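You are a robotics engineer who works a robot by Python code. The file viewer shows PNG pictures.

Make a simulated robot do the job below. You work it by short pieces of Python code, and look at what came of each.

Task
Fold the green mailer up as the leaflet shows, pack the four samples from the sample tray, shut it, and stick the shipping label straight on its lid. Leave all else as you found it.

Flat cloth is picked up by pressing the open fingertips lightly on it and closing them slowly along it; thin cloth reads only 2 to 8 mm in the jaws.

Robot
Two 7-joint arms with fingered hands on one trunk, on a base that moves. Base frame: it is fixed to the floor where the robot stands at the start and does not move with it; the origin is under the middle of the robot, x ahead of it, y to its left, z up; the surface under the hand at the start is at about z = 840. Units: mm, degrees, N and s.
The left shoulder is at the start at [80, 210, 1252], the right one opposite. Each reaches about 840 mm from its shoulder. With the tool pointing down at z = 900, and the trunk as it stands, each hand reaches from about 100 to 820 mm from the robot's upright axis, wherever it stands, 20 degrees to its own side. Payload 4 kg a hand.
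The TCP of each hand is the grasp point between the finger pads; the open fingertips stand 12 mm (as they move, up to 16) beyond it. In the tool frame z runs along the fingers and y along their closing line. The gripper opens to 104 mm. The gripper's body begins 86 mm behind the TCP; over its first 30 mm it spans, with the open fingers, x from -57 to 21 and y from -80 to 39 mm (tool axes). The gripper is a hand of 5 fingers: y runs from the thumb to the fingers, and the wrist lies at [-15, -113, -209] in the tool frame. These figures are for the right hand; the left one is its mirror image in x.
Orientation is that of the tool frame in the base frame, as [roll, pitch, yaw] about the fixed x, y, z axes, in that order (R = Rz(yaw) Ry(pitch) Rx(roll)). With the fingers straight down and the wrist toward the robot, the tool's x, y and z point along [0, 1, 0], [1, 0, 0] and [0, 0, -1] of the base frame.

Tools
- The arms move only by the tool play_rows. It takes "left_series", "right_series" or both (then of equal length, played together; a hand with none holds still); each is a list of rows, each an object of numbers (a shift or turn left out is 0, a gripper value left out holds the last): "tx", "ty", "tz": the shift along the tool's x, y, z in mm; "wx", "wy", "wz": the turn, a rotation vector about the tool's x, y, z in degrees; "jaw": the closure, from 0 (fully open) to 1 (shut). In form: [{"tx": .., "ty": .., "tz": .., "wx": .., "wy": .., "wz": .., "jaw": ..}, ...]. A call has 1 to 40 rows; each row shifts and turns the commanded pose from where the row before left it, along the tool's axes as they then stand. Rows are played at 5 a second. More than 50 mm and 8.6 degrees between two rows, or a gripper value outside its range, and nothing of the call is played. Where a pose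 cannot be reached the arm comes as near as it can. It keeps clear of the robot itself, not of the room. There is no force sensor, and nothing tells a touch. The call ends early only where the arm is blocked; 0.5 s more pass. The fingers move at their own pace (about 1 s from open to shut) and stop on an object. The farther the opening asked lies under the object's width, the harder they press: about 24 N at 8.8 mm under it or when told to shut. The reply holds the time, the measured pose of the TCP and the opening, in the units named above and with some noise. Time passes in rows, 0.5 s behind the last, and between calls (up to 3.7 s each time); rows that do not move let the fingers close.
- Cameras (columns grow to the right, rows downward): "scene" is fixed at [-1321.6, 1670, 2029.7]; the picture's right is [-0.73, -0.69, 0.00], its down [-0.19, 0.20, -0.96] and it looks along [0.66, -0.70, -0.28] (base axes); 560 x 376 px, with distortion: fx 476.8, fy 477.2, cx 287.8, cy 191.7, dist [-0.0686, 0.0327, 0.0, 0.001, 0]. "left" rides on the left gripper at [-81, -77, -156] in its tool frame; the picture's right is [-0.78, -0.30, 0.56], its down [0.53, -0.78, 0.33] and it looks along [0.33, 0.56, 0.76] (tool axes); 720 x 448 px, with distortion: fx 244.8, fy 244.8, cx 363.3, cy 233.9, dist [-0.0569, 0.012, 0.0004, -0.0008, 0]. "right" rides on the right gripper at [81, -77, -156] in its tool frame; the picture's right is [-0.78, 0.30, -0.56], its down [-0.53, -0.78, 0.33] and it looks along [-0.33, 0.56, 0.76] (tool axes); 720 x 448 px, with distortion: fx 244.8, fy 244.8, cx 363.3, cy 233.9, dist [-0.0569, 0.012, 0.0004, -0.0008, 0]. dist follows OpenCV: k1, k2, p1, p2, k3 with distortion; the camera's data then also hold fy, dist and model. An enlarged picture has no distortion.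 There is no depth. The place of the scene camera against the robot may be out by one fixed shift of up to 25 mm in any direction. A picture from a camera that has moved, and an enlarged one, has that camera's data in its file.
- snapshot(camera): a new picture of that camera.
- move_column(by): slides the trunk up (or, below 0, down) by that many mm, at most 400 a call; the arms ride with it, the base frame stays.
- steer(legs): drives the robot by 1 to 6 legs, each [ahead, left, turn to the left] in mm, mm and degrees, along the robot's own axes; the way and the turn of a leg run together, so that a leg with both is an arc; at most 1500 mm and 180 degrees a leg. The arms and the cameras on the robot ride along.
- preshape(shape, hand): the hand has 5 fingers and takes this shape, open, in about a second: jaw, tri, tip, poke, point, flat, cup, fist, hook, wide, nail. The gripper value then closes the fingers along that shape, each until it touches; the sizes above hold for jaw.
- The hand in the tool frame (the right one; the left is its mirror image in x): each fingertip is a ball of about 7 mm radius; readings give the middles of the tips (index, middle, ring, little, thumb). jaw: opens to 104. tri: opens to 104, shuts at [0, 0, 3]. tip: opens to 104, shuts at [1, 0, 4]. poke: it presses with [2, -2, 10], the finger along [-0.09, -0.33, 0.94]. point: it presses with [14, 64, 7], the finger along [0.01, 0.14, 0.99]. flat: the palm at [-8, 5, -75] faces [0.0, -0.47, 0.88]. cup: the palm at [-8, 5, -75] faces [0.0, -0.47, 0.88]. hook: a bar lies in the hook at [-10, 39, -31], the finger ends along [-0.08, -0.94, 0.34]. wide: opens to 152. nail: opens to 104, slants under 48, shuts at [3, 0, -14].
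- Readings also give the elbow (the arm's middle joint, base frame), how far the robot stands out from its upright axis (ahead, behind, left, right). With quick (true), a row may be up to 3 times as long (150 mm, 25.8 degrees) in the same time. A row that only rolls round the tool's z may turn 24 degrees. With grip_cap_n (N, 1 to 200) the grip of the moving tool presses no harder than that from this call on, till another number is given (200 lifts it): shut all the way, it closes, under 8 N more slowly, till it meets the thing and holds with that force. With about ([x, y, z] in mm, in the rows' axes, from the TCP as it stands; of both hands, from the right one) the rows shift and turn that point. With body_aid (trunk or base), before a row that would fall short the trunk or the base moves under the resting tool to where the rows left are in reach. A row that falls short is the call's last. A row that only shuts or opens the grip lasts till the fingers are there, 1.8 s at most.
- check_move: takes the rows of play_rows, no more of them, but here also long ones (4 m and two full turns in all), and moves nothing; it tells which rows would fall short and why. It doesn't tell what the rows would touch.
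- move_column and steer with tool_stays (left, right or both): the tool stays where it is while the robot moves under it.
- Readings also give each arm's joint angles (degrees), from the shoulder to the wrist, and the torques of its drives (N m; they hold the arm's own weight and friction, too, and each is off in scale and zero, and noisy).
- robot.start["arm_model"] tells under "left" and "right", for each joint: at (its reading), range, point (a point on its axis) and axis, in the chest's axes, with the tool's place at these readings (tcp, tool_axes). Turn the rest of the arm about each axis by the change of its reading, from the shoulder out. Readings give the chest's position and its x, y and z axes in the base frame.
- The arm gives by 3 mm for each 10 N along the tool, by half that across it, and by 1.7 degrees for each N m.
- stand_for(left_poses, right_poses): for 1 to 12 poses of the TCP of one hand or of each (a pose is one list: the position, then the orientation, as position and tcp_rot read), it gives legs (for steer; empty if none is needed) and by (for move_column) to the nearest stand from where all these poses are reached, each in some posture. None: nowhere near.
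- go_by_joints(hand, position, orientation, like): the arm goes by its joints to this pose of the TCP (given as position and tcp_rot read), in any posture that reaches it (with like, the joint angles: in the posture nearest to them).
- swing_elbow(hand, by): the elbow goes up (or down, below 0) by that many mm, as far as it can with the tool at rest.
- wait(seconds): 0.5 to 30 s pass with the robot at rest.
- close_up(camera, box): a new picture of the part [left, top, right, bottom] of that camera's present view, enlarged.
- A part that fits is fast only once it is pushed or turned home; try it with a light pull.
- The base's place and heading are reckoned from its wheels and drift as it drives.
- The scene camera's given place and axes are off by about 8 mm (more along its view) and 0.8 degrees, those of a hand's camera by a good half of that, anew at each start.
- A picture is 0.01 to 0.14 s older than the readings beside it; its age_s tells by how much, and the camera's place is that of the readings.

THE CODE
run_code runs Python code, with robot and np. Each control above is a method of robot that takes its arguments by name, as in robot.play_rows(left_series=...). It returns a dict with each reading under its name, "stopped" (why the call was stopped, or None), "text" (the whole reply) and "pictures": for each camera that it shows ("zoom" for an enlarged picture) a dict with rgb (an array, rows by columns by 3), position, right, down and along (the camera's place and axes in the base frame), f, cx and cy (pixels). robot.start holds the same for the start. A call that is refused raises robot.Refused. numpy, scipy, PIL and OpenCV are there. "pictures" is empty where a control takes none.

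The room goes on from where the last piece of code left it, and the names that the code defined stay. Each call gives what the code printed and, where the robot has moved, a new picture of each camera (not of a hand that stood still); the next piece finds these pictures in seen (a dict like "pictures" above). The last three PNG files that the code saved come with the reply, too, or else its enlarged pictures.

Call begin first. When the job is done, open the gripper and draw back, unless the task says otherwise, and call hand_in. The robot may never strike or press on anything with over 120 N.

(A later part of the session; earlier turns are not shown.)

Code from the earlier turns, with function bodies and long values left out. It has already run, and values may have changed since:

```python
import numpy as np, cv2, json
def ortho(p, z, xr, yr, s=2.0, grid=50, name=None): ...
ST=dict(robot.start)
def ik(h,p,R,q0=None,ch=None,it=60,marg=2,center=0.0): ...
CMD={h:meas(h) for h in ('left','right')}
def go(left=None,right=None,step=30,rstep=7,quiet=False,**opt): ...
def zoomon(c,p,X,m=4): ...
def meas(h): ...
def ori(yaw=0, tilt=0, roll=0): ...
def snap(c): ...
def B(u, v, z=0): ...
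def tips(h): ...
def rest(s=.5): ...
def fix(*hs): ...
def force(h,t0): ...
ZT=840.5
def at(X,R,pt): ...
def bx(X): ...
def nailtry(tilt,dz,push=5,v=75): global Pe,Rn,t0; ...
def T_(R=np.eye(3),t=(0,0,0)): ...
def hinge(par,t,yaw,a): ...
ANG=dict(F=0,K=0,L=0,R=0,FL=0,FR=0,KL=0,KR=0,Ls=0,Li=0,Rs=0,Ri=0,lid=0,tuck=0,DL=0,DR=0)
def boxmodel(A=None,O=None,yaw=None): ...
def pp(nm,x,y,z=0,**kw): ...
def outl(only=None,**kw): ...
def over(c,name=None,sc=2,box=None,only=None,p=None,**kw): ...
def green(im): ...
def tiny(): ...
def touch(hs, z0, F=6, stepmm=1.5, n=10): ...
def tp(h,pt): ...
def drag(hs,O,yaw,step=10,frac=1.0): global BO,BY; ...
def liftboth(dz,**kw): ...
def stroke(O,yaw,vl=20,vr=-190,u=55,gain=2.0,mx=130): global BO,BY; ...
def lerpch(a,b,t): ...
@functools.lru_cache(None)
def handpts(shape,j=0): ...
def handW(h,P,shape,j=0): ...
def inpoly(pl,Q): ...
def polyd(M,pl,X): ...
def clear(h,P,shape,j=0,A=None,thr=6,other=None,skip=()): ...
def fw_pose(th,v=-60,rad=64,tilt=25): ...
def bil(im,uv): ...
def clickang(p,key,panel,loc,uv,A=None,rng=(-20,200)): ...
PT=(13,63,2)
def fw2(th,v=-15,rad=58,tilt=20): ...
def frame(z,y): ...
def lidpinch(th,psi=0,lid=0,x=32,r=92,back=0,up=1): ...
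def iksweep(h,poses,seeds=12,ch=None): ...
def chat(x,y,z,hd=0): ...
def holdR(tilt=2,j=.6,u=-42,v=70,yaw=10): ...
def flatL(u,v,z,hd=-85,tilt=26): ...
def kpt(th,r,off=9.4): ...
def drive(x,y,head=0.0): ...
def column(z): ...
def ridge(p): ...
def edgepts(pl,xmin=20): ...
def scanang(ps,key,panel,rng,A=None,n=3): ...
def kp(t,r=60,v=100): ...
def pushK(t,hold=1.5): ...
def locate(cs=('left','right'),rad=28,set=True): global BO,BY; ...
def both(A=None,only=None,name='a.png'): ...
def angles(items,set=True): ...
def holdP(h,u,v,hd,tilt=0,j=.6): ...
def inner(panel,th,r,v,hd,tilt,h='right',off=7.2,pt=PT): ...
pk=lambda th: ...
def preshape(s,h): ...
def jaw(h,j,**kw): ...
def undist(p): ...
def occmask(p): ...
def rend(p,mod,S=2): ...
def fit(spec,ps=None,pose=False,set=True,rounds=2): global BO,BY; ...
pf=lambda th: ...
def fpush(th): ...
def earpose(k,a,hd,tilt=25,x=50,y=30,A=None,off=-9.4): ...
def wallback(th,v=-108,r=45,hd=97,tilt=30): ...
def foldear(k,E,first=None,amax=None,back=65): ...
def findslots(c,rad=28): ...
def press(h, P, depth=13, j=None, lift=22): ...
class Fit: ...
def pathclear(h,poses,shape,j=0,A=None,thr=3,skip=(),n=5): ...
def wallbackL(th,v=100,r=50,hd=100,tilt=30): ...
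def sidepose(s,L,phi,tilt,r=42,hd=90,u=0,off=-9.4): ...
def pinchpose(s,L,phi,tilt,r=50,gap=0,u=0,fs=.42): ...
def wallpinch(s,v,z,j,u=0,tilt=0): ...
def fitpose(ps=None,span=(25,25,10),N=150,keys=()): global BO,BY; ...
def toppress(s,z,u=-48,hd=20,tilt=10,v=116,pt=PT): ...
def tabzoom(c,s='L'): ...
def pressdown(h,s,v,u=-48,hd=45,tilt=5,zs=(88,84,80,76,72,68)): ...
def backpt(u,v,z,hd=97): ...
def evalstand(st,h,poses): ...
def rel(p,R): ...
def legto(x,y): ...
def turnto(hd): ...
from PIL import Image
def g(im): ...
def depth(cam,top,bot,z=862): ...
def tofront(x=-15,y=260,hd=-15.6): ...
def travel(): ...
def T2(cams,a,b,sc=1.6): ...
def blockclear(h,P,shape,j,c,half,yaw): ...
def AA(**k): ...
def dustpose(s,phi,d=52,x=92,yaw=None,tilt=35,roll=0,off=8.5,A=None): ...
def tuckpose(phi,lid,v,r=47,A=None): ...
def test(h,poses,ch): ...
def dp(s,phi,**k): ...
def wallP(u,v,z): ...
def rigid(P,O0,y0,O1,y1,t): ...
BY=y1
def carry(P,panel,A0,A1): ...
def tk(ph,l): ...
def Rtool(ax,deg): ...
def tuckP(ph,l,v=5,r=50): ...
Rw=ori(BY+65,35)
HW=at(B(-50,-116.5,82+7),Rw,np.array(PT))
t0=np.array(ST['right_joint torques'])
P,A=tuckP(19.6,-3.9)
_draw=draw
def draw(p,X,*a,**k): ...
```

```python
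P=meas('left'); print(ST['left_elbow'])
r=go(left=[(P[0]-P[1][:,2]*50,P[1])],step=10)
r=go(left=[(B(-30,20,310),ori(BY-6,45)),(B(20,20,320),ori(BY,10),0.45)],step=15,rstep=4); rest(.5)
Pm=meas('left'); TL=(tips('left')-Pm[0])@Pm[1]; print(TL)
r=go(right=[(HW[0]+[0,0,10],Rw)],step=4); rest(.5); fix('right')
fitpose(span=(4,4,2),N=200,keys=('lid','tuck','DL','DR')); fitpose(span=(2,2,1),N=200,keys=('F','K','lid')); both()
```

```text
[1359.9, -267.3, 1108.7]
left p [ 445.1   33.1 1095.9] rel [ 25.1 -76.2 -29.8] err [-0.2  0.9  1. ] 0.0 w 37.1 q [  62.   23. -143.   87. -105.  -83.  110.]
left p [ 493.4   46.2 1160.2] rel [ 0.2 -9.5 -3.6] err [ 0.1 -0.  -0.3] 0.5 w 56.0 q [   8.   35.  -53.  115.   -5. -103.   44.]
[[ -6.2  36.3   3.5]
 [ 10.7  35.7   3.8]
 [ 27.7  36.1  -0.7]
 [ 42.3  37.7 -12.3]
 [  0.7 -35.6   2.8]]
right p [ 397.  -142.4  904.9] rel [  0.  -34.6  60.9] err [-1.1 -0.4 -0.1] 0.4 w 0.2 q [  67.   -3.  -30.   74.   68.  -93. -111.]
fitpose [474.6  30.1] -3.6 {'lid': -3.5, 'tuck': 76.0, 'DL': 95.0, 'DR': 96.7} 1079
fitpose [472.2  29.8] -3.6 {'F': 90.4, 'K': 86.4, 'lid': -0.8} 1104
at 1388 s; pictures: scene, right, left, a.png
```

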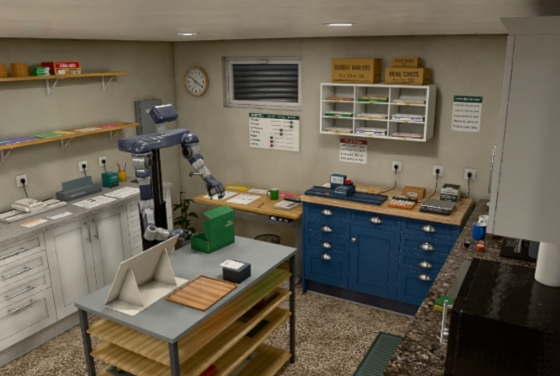

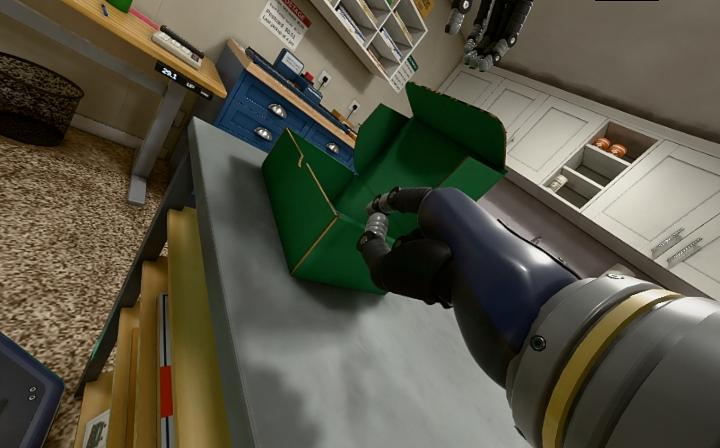

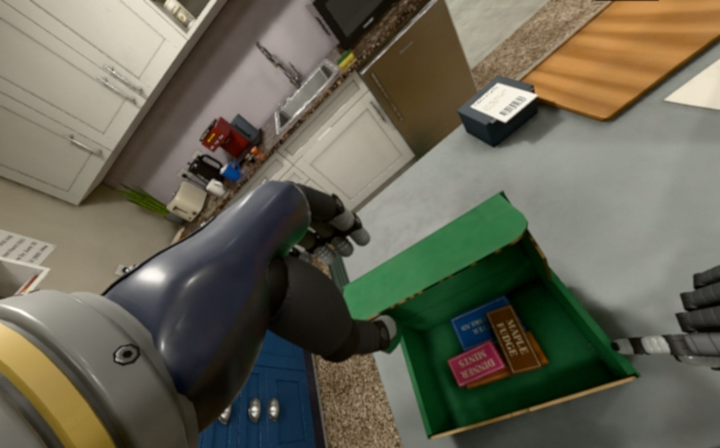

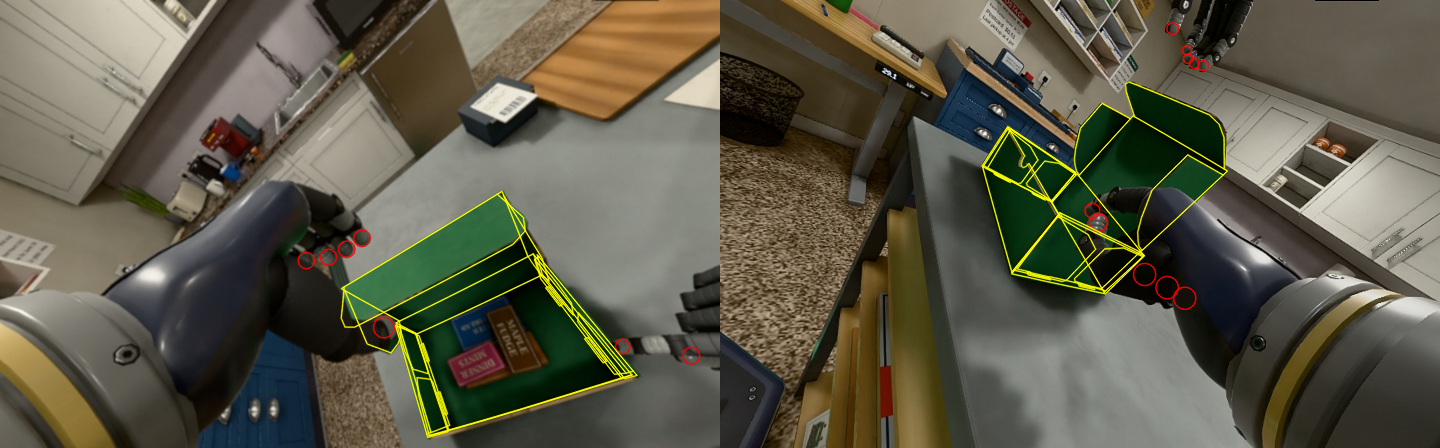

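```python
HW=at(B(-45,-116,80+7),Rw,np.array(PT))
r=go(right=[(HW[0]+[0,0,8],Rw)],step=4); rest(.5); fix('right'); t0=np.array(ST['right_joint torques'])
r=go(right=[(HW[0]+[0,0,-8],Rw)],step=2); rest(.5); print('hold',bx(tips('right'))[0],force('right',t0))
TH=np.array([0.7,-35.6,2.8])
def closeP(th,ph,tilt,r=42,v=-15,off=8.2):
    A=AA(tuck=ph,lid=th-(ANG['K']-90)); X=pp('tuck',r,v,-off,A=A)
    return at(X,ori(BY,tilt),TH),A
seq=[(-4,76,0),(5,80,0),(15,84,2),(30,92,6),(45,100,12),(55,106,17),(62,107,20),(68,107,23)]
q=np.array(ST['left_joint angles'],float)
for th,ph,tl in seq:
    P,A=closeP(th,ph,tl); q,e=ik('left',P[0],P[1],q0=q)
    print(th,ph,bx(P[0]+P[1]@TH),np.round(q),round(e,1),clear('left',P,'jaw',0.45,A=A,thr=8,other=('right',HW,'point',0)))
```

```text
right p [ 407.2 -135.5  900.7] rel [ -0.1 -35.   61.2] err [ 1.3  0.1 -0.3] 0.2 w 0.2 q [  65.   -2.  -32.   72.   70.  -90. -111.]
right p [ 404.6 -136.7  888.2] rel [ -0.1 -35.5  61. ] err [-1.2 -1.1  3.2] 0.5 w 0.2 q [  65.   -1.  -31.   68.   71.  -89. -114.]
hold [ -47.1 -117.8   86.7] [ 1.  -0.3 -4.2]
-4 76 [ 54.5 -15.  249.7] [  2.  42. -48.  89.   5. -91.  45.] 0.0 tuck:thumb3:-1
5 80 [ 27.4 -15.  240.5] [  4.  38. -50.  94.   2. -92.  46.] 0.0 tuck:thumb3:-1
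15 84 [  0.2 -15.  225.7] [  6.  31. -54. 100.  -4. -92.  48.] 0.0 tuck:thumb3:-1
30 92 [-32.8 -15.  194. ] [ 11.  19. -61. 105. -16. -86.  49.] 0.0 tuck:thumb3:-1
45 100 [-54.5 -15.  156. ] [ 21.   2. -67. 105. -34. -71.  47.] 0.0 lid:index3:7 tuck:thumb3:-0
55 106 [-61.8 -15.  128.8] [ 25. -13. -64. 102. -48. -54.  46.] 0.0 lid:index3:4 tuck:thumb3:-0
62 107 [-65.9 -15.  110.6] [ 24. -18. -59.  99. -56. -45.  51.] 0.1 lid:index3:0 tuck:thumb3:-0
68 107 [-68.3 -15.   95.1] [ 22. -21. -56.  96. -65. -39.  58.] 0.1 lid:index3:-2 tuck:thumb3:-0
at 1393 s; pictures: scene, right
```

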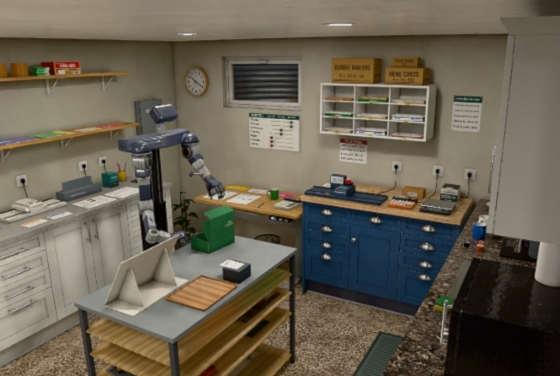

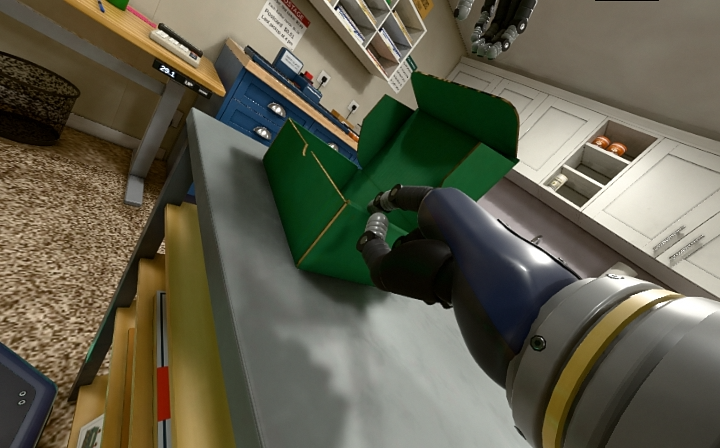

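```python
r=go(right=[(HW[0]+[0,0,-11],Rw)],step=2)
def cP(th,ph,tl,**k):
    rr=52-7*np.radians((th+ph-tl)-72); return closeP(th,ph,tl,r=rr,**k)[0]
P=cP(-4,76,0,off=20)
r=go(left=[P],step=12,rstep=3); rest(.5); fix('left')
r=go(left=[cP(*a) for a in [(-4,76,0),(0,79,0),(5,81,0),(15,85,2),(22,88,4),(30,92,6)]],step=5,rstep=2); rest(.6)
ANG['tuck']=92; ANG['lid']=30-(ANG['K']-90)
fitpose(span=(4,4,2),N=200,keys=('lid','tuck','K')); both(name='a.png'); print(bx(tips('left'))[4],force('right',t0))
```

```text
right p [ 404.4 -135.3  886.6] rel [  0.  -36.1  60.9] err [-1.4  0.3  4.6] 1.1 w 0.2 q [  65.   -0.  -31.   67.   72.  -89. -114.]
left p [ 555.1    7.1 1108. ] rel [ 0.   0.1 -3.6] err [-0.2 -1.8  0.7] 0.1 w 56.0 q [  2.  43. -48.  90.   6. -93.  46.]
left p [ 469.    13.5 1040. ] rel [-0.3 -5.8 -3.7] err [-0.6 -0.7  1.4] 0.4 w 50.0 q [ 10.  18. -60. 105. -16. -85.  49.]
fitpose [473.3  28.5] -4.0 {'lid': 28.1, 'tuck': 97.2, 'K': 87.9} 1087
[-36.7 -15.5 192.7] [  0.8  -1.  -12.7]
at 1404 s; pictures: scene, right, left, a.png
```

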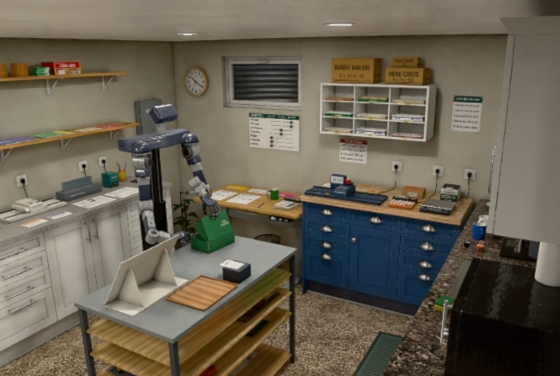

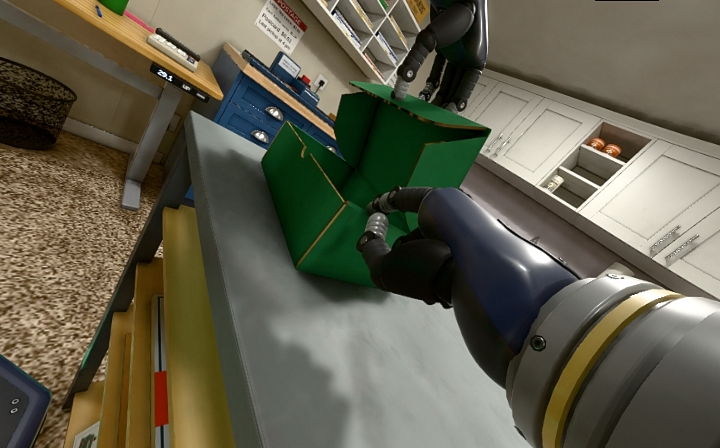

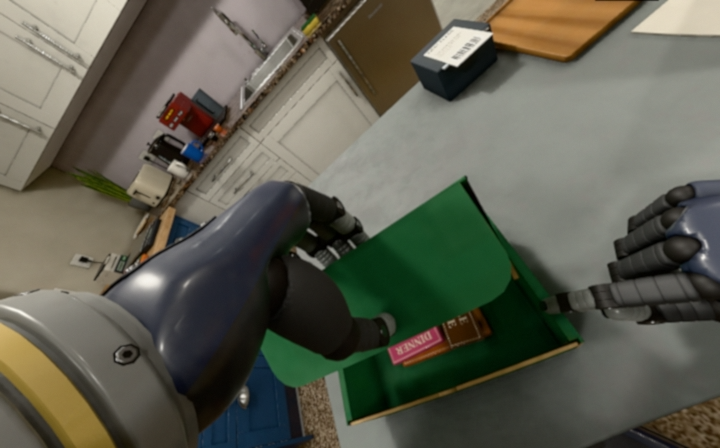

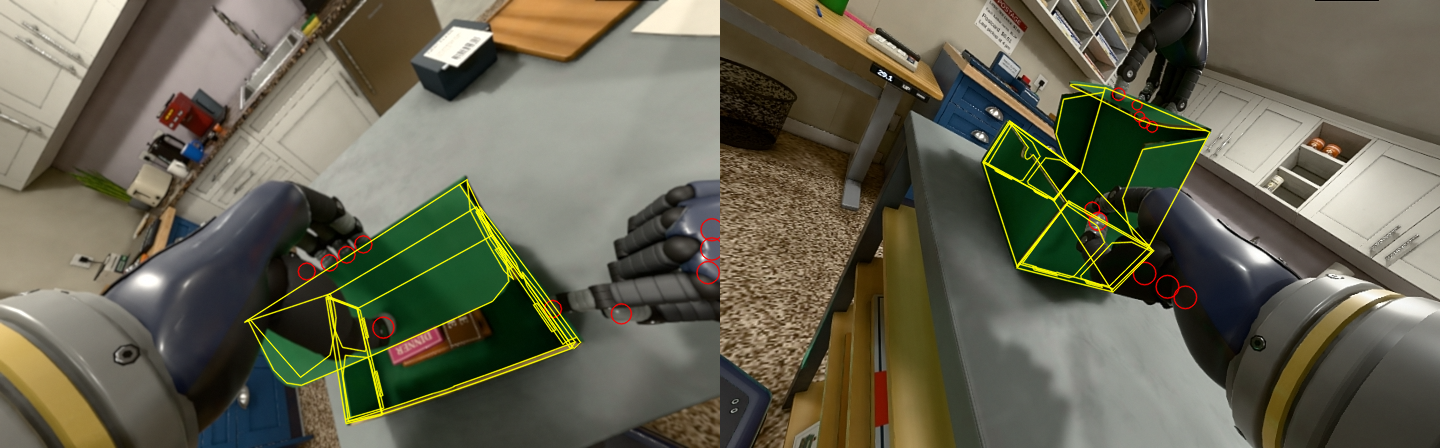

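```python
def inpanel(nm,X,A=None):
    T=boxmodel(A or ANG)[nm][0]; return (np.array(X)-T[:3,3])@T[:3,:3]
Pm=meas('left'); TL=(tips('left')-Pm[0])@Pm[1]; print(TL)
lo=inpanel('tuck',tips('left')[4]); print(lo)
r0=lo[0]; TH=TL[4]
r=go(left=[closeP(th,ph,tl,r=r0-dr,v=lo[1],off=-lo[2])[0] for th,ph,tl,dr in [(34,99,8,0.5),(45,102,12,1),(54,105,16,2)]],step=5,rstep=2); rest(.6)
ANG['tuck']=105; ANG['lid']=54-(ANG['K']-90)
fitpose(span=(4,4,2),N=200,keys=('lid','tuck','K')); both(name='a.png'); print(bx(tips('left')),inpanel('tuck',tips('left')[4]),force('right',t0))
print('tip',bx(pp('tuck',71.6,0,0,A=ANG)),'wall',bx(pp('F',78,30,0,A=ANG)))
z=zoomon('right',snap('right'),np.array([B(-80,-120,60),B(-80,120,60),B(-40,120,170),B(-40,-120,170)])); Image.fromarray(z['rgb']).save('b.png')
```

```text
[[ -6.4  31.9   4.7]
 [ 11.   32.1   4.5]
 [ 26.9  32.    0.4]
 [ 42.7  29.2 -11.4]
 [ -0.2 -34.1   3.1]]
[ 54.5 -15.5  -9.8]
left p [432.6  15.9 979. ] rel [ -0.  -16.   -4.5] err [-2.8  0.1  3.6] 0.5 w 53.7 q [ 20. -12. -60. 102. -46. -55.  47.]
fitpose [471.8  26.5] -3.9 {'lid': 54.4, 'tuck': 103.1, 'K': 91.7} 1106
[[ -5.5 -19.2 142.9]
 [ -6.6  -2.4 143.8]
 [ -7.2  13.2 146.7]
 [-13.   29.1 157.3]
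 [-74.7 -13.6 124.4]] [ 45.6 -13.6  -9.9] [  0.1  -0.9 -11.8]
tip [-74.7   0.   96.6] wall [-76.1 -30.   80.2]
at 1409 s; pictures: scene, right, left, a.png, b.png
```

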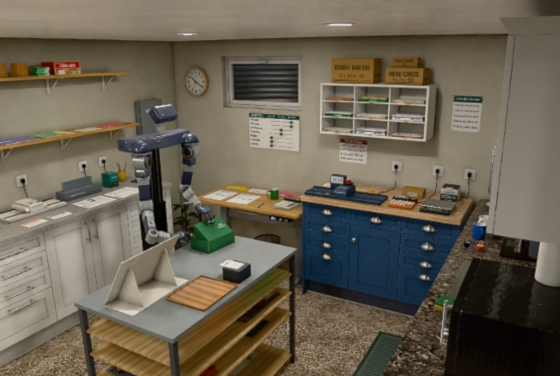

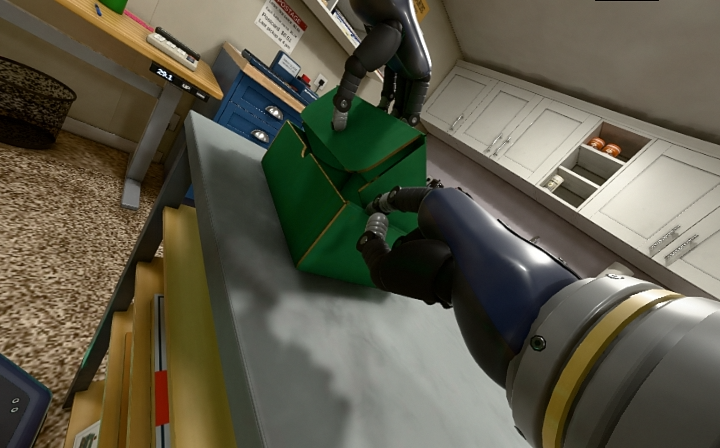

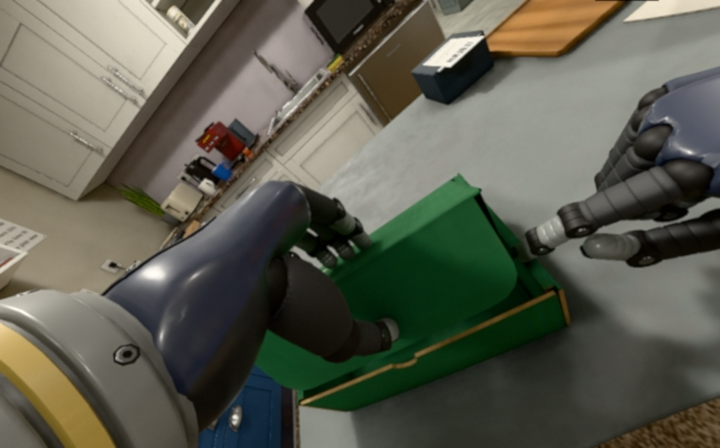

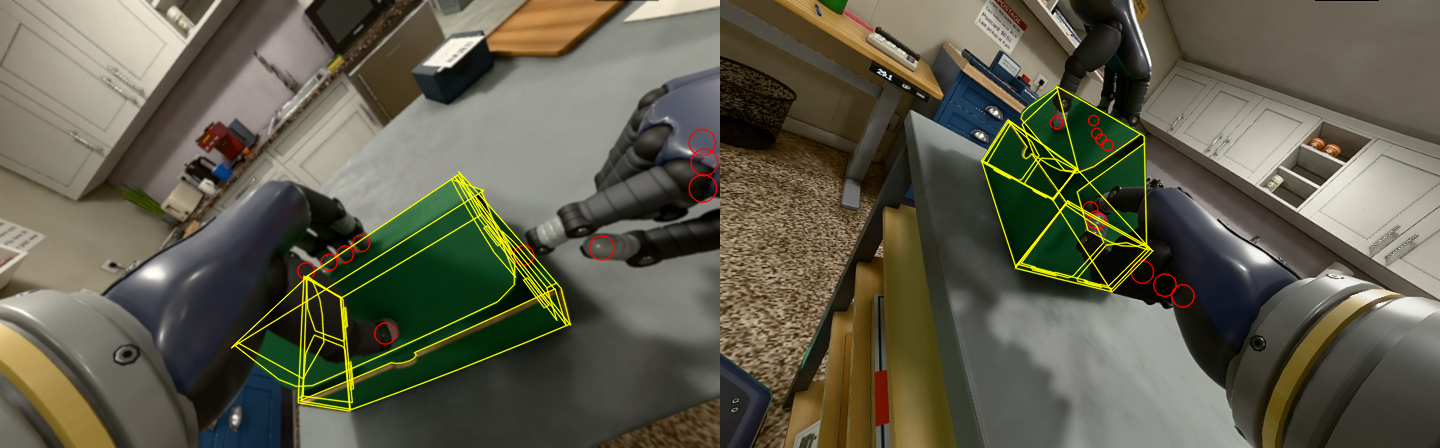

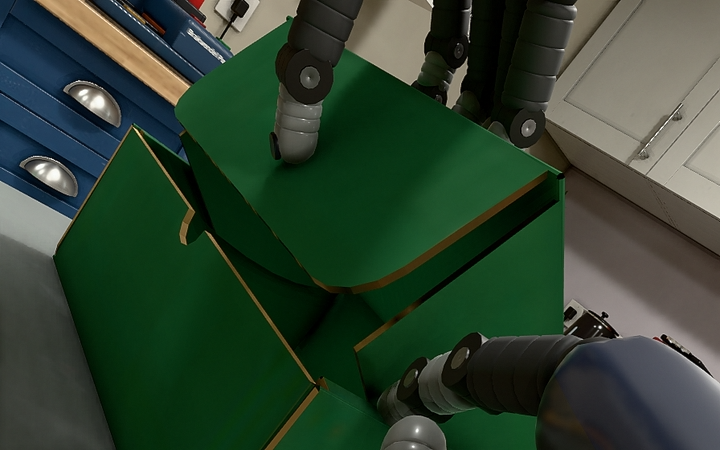

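```python
Pm=meas('left'); TL=(tips('left')-Pm[0])@Pm[1]; TH=TL[4]
lo=inpanel('tuck',tips('left')[4]); r0=lo[0]
r=go(left=[closeP(th,ph,tl,r=r0,v=lo[1],off=-lo[2])[0] for th,ph,tl in [(56.5,112,21),(60,112,22)]],step=3,rstep=2); rest(.6)
ANG['tuck']=110; ANG['lid']=59-(ANG['K']-90)
fitpose(span=(3,3,2),N=200,keys=('lid','tuck','K')); print(bx(tips('left')),inpanel('tuck',tips('left')[4]))
print('tip',bx(pp('tuck',71.6,0,0,A=ANG)),'wall',bx(pp('F',78,30,0,A=ANG)))
z=zoomon('right',snap('right'),np.array([B(-80,-120,60),B(-80,120,60),B(-40,120,170),B(-40,-120,170)])); Image.fromarray(z['rgb']).save('b.png')
z=zoomon('left',snap('left'),np.array([B(-80,-120,60),B(-80,120,60),B(-40,120,140),B(-40,-120,140)])); Image.fromarray(z['rgb']).save('a.png')
```

```text
left p [432.9  15.3 970. ] rel [ -0.1 -21.6  -3.9] err [-1.9 -0.7  0.7] 0.4 w 57.1 q [ 18. -17. -56.  99. -58. -45.  54.]
fitpose [471.8  27.6] -3.7 {'lid': 57.2, 'tuck': 108.8, 'K': 92.0} 1083
[[ -2.6 -20.7 138.5]
 [ -3.7  -4.1 139.6]
 [ -4.8  12.3 143.5]
 [ -6.3  27.9 155.1]
 [-70.9 -14.9 112.7]] [ 46.6 -14.9  -7.4]
tip [-68.8  -0.   86.7] wall [-76.1 -30.   80.2]
at 1411 s; pictures: scene, left, b.png, a.png
```

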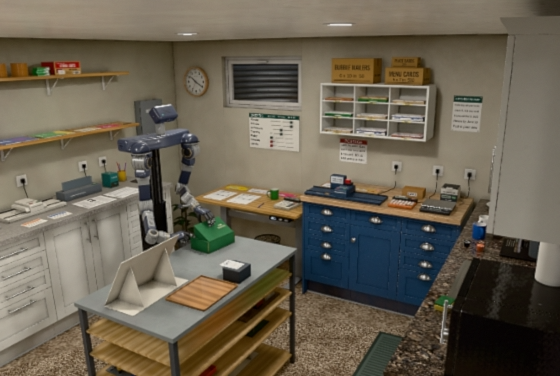

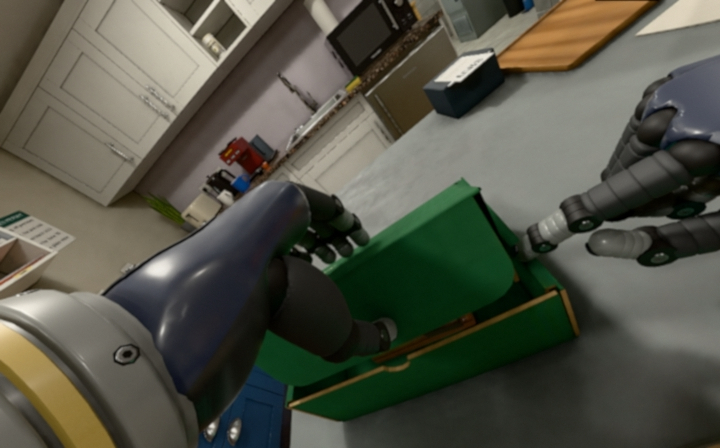

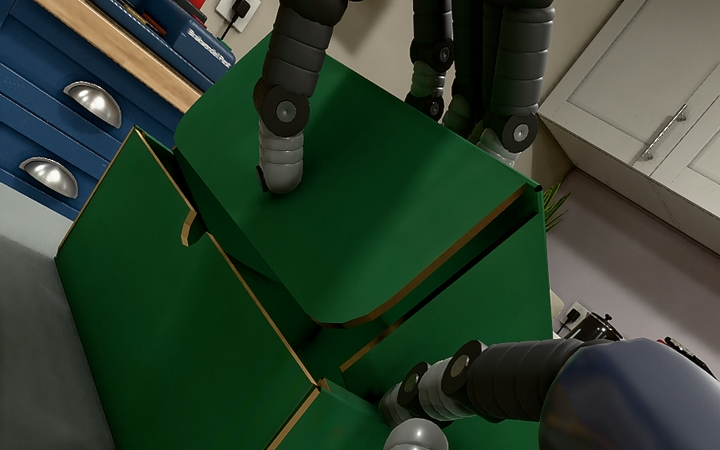

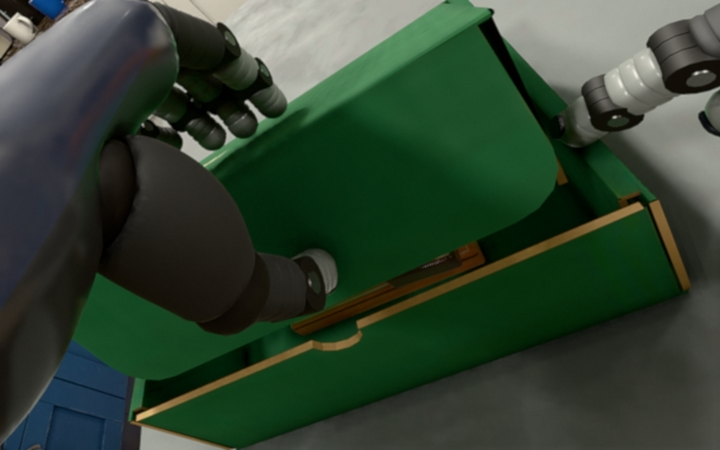

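```python
Pm=meas('left'); TL=(tips('left')-Pm[0])@Pm[1]; TH=TL[4]
lo=inpanel('tuck',tips('left')[4]); r0=lo[0]
r=go(left=[closeP(th,ph,tl,r=r0-dr,v=lo[1],off=-lo[2])[0] for th,ph,tl,dr in [(63,110,24,0),(68,109,27,0.5)]],step=3,rstep=2); rest(.6)
ANG['tuck']=108; ANG['lid']=67-(ANG['K']-90)
fitpose(span=(3,3,2),N=200,keys=('lid','tuck','K')); print(bx(tips('left')),inpanel('lid',tips('left')))
print('tip',bx(pp('tuck',71.6,0,0,A=ANG)),'wall',bx(pp('F',78,30,0,A=ANG)), bx(tips('right'))[0])
z=zoomon('right',snap('right'),np.array([B(-80,-120,60),B(-80,120,60),B(-40,120,170),B(-40,-120,170)])); Image.fromarray(z['rgb']).save('b.png')
z=zoomon('left',snap('left'),np.array([B(-80,-120,60),B(-80,120,60),B(-40,120,140),B(-40,-120,140)])); Image.fromarray(z['rgb']).save('a.png')
```

```text
left p [426.4  16.1 952.4] rel [ -0.1 -26.7  -3.9] err [-1.9  0.5  1.2] 0.4 w 56.8 q [ 15. -21. -52.  95. -74. -38.  68.]
fitpose [471.8  28.4] -3.7 {'lid': 64.1, 'tuck': 111.8, 'K': 93.0} 1092
[[-10.1 -21.2 123.5]
 [-11.1  -5.5 124.5]
 [-12.7  11.9 128.4]
 [-15.1  27.5 139.7]
 [-76.8 -15.5  91.9]] [[ 92.8 -21.2  -7.5]
 [ 94.2  -5.5  -8. ]
 [ 97.1  11.9 -10.9]
 [103.7  27.5 -20.5]
 [142.  -15.5  47.6]]
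tip [-66.   -0.   66.8] wall [-76.1 -30.   80.2] [ -49.7 -117.9   86.1]
at 1413 s; pictures: scene, right, left, b.png, a.png
```

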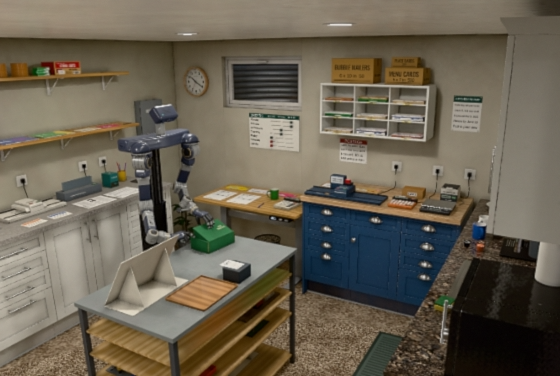

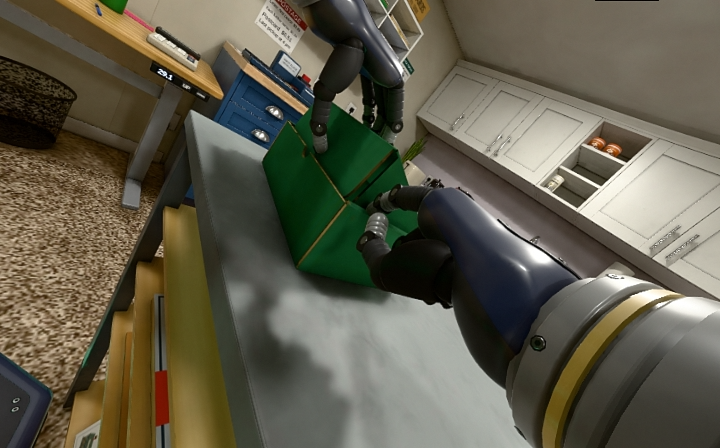

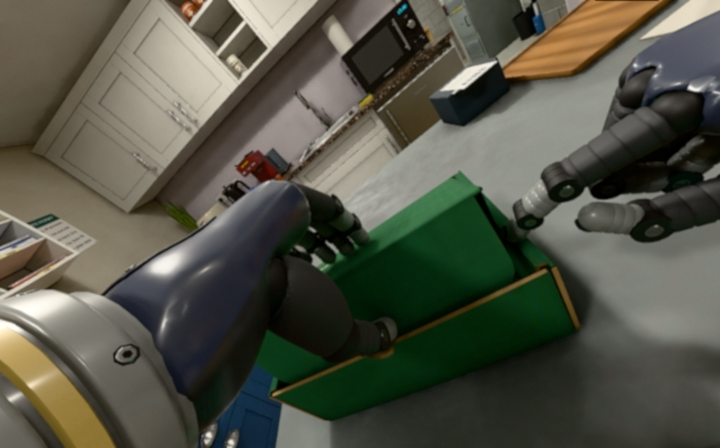

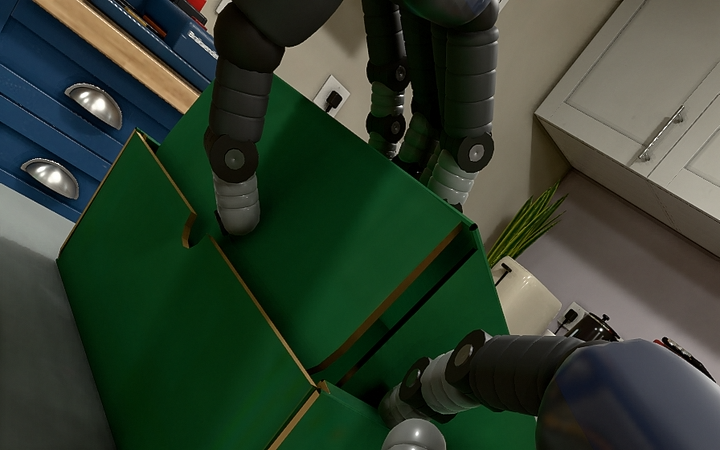

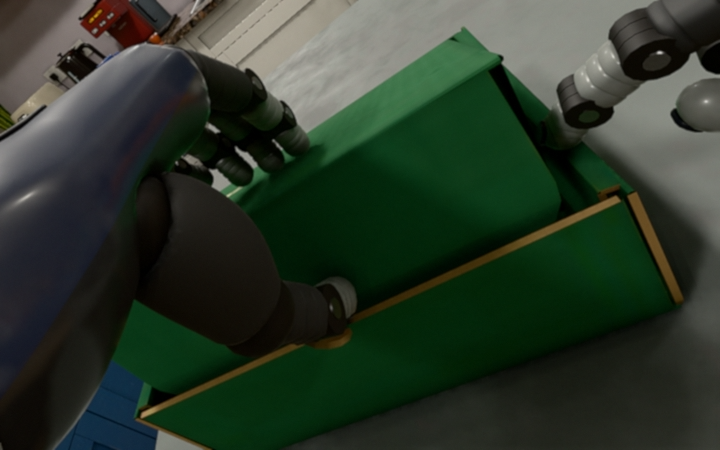

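```python
Pm=meas('left'); TL=(tips('left')-Pm[0])@Pm[1]; FI=(TL[0]+TL[1])/2
lo=inpanel('lid',Pm[0]+Pm[1]@FI); print(lo)
def lidP(th,tilt,x=lo[0],v=lo[1],off=7.8,K=None):
    A=AA(K=K or ANG['K']); A['lid']=th-(A['K']-90)
    return at(pp('lid',x,v,-off,A=A),ori(BY,tilt),FI)
tl0=np.array(ST['left_joint torques'])
r=go(left=[lidP(68,20),lidP(69,12),lidP(70,6)],step=3,rstep=2); rest(.5)
r=go(left=[lidP(75,6,K=92),lidP(82,6,K=91)],step=3,rstep=2); rest(.5); print(bx(tips('left')))
z=zoomon('left',snap('left'),np.array([B(-80,-120,60),B(-80,120,60),B(40,120,110),B(40,-120,110)])); Image.fromarray(z['rgb']).save('a.png')
r=go(left=[lidP(86,6,K=90.5),lidP(90,6,K=90)],step=2,rstep=2); rest(.5); print(bx(tips('left')))
z=zoomon('left',snap('left'),np.array([B(-80,-120,60),B(-80,120,60),B(40,120,110),B(40,-120,110)])); Image.fromarray(z['rgb']).save('b.png')
```

```text
[ 93.5 -13.3  -7.8]
left p [422.3  17.5 959.7] rel [-0.2 -5.9 -3.8] err [ 0.1  1.3 -0.9] 0.2 w 57.1 q [ 22.  -5. -65. 101. -33. -66.  44.]
left p [417.2  17.  944.1] rel [-0.1 -6.1 -3.9] err [-1.5  0.6  1.9] 0.2 w 56.4 q [ 22.  -8. -63.  99. -36. -62.  45.]
[[-17.3 -20.7 102.5]
 [-17.9  -4.  103.3]
 [-18.   12.3 108. ]
 [-16.3  27.9 119.5]
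 [-90.9 -15.1  96.4]]
left p [416.8  18.3 930. ] rel [-0.1 -6.  -4. ] err [-1.3  1.8  0.8] 0.3 w 57.0 q [ 22.  -9. -61.  97. -37. -59.  45.]
[[-16.7 -19.7  87.6]
 [-16.3  -2.1  88.9]
 [-17.4  13.3  93.1]
 [-15.6  28.9 104.6]
 [-90.3 -14.1  81.7]]
at 1422 s; pictures: scene, right, left, a.png, b.png
```

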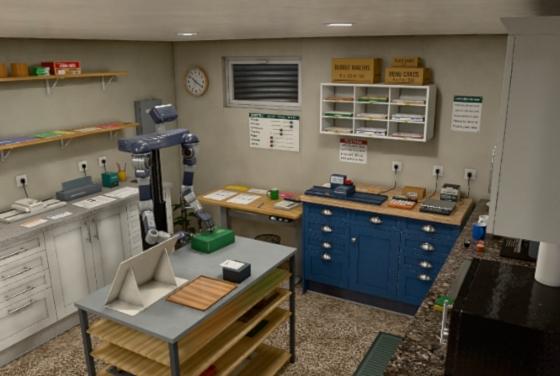

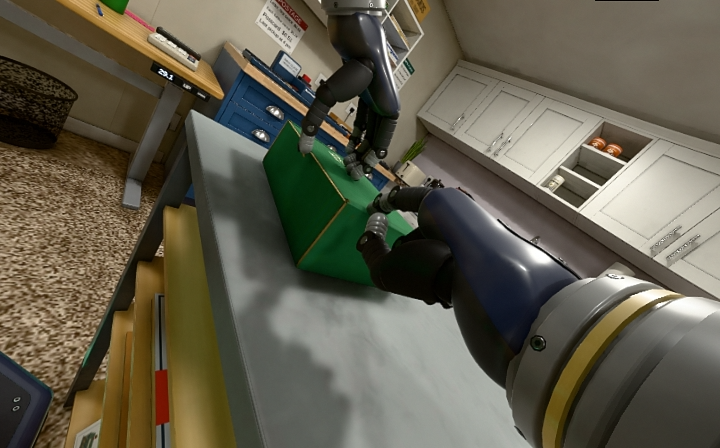

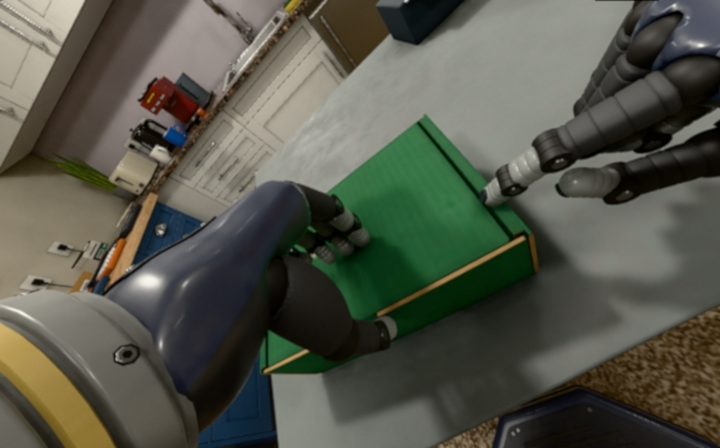

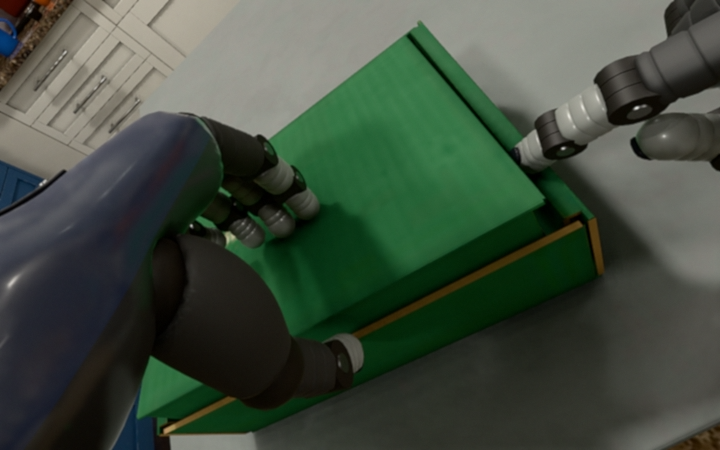

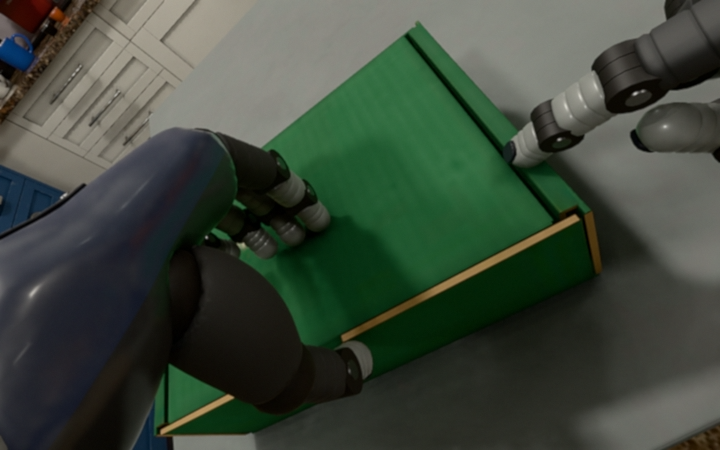

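```python
r=go(right=[(HW[0]+[0,-2,10],Rw),(HW[0]+[-10,-50,50],Rw)],step=6); rest(.5)
tl0=np.array(ST['left_joint torques'])
for th in (91.5,93,94.5,96):
    r=go(left=[lidP(th,6,K=90)],step=2,quiet=True); rest(.5); f=force('left',tl0); e=meas('left')[0][2]-CMD['left'][0][2]
    print(th,bx(tips('left'))[:2,2],f,round(e,1))
    if f[2]<-6: break
z=zoomon('right',snap('right'),np.array([B(-80,-120,60),B(-80,120,60),B(80,120,110),B(80,-120,110)])); Image.fromarray(z['rgb']).save('a.png')
P=lidP(90,6,K=90)
r=go(left=[P,(P[0]+[0,0,15],P[1])],step=2); r=go(left=[(P[0]+[0,0,70],P[1])],step=10); rest(2)
ANG.update(lid=90,K=90,F=90,tuck=90)
z=zoomon('right',snap('right'),np.array([B(-80,-120,60),B(-80,120,60),B(80,120,110),B(80,-120,110)])); Image.fromarray(z['rgb']).save('b.png')
```

```text
right p [ 394.8 -188.1  943.3] rel [ -0.1 -35.1  61. ] err [-1.  -2.5  0.3] 0.2 w 0.0 q [  68.    2.  -26.   77.   70. -100. -106.]
91.5 [85.7 87.5] [-0.8  0.  -0.8] 0.5
93 [84.4 84.6] [-0.7  0.6 -3.8] 1.5
94.5 [84.1 85.3] [-0.6  0.5 -7.5] 3.4
left p [417.7  16.4 944. ] rel [-0.1 -5.7 -4. ] err [-0.4 -0.1 -0.2] 0.4 w 56.8 q [ 22.  -8. -62.  99. -35. -62.  44.]
left p [418.5  16.1 997.8] rel [-0.1 -5.7 -4. ] err [ 0.4 -0.4 -1.4] 0.4 w 56.8 q [ 20.  -1. -67. 107. -31. -76.  45.]
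at 1436 s; pictures: scene, right, left, a.png, b.png
```

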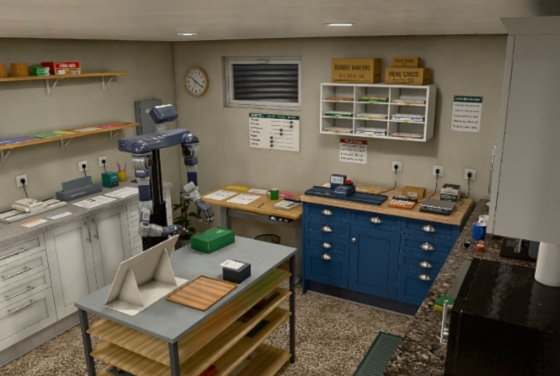

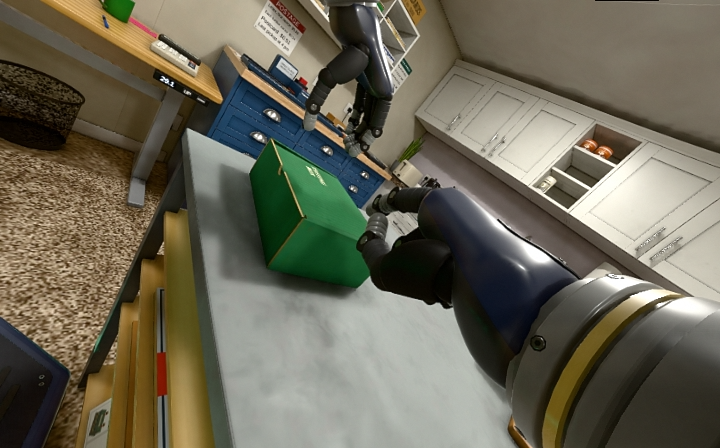

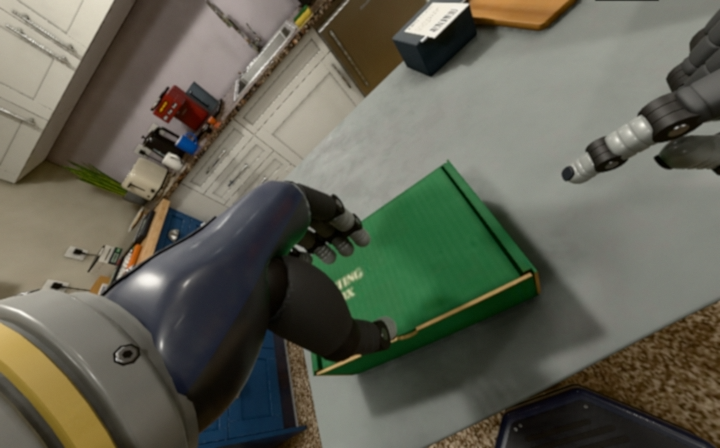

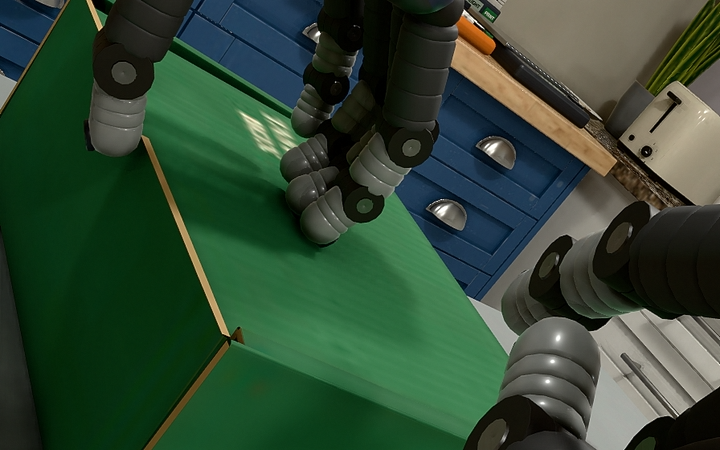

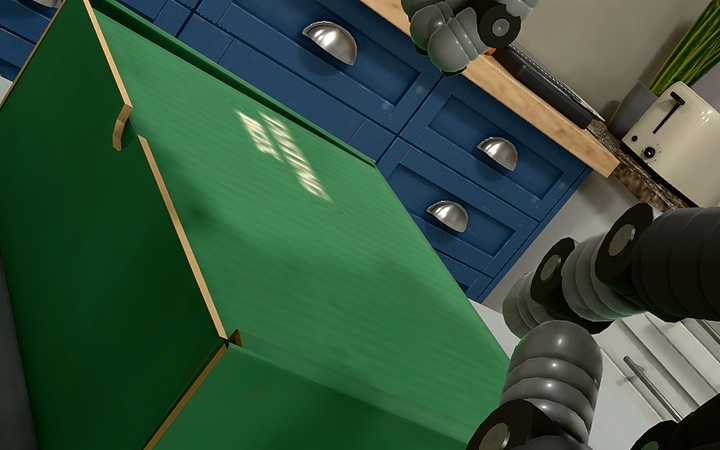

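```python
preshape('tri','right')
r=go(left=[(B(-20,150,240),ori(BY-35,5),0.)],right=[(B(-20,-170,240),ori(BY+25,5),0.)],step=20,rstep=4); rest(.6)
ANG.update(lid=92)
CZ=[zoomon(h,snap(h),np.array([B(-85,-130,0),B(-85,130,0),B(85,130,90),B(85,-130,90),B(-85,-130,90),B(-85,130,90)])) for h in ('left','right')]
Image.fromarray(np.hstack([z['rgb'] for z in CZ])).save('a.png')
ims=[ortho(CZ[i],ZT+80,(375,570),(-110,165),s=2.6,grid=20) for i in (0,1)]
Image.fromarray(np.hstack(ims)).save('b.png')
names,X,rad=handW('right',(np.zeros(3),np.eye(3)),'jaw',0.97)
import itertools
for k,grp in itertools.groupby(zip(names,X,rad),key=lambda t:t[0]):
    grp=list(grp); print(k,len(grp),np.round(grp[0][1]),np.round(grp[-1][1]),round(grp[0][2]),round(grp[-1][2]))
```

```text
left p [ 463.5  179.  1079.1] rel [ -0.4  -5.  -38.8] err [ 2.  -0.4 -1.4] 0.4 w 94.1 q [ 39.   9. -32. 117.  32. -91. -32.]
right p [ 439.8 -141.9 1081.8] rel [ 0.2 -5.1 20.9] err [-1.  -1.9  1.3] 0.4 w 101.4 q [ 50.   3. -47. 124.  19. -86. -19.]
index1 9 [  8.  37. -81.] [  7.  26. -33.] 10 9
index2 5 [  7.  26. -33.] [ 6. 17. -8.] 9 8
index3 3 [ 6. 17. -8.] [6. 7. 4.] 8 7
middle1 9 [-11.  37. -81.] [-11.  26. -33.] 10 9
middle2 5 [-11.  26. -33.] [-11.  17.  -8.] 9 8
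middle3 3 [-11.  17.  -8.] [-11.   7.   4.] 8 7
ring1 8 [-28.  35. -82.] [-28.  26. -37.] 10 9
ring2 5 [-28.  26. -37.] [-28.  17. -12.] 9 8
ring3 3 [-28.  17. -12.] [-28.   7.   0.] 8 7
little1 6 [-45.  28. -86.] [-44.  26. -51.] 10 9
little2 5 [-44.  26. -51.] [-44.  17. -26.] 9 8
little3 3 [-44.  17. -26.] [-44.   7. -14.] 8 7
thumb1 8 [  3. -24. -95.] [  0. -28. -47.] 15 13
thumb2 6 [  0. -28. -47.] [  0. -11. -16.] 10 9
thumb3 4 [  0. -11. -16.] [ 0. -5.  1.] 8 7
palm 36 [  3.  28. -87.] [ -31.  -35. -118.] 15 24
wrist 17 [ -15.  -52. -128.] [ -15. -113. -209.] 34 42
cam 10 [  86.  -85. -167.] [  30.  -80. -165.] 28 22
at 1441 s; pictures: scene, right, left, a.png, b.png
```

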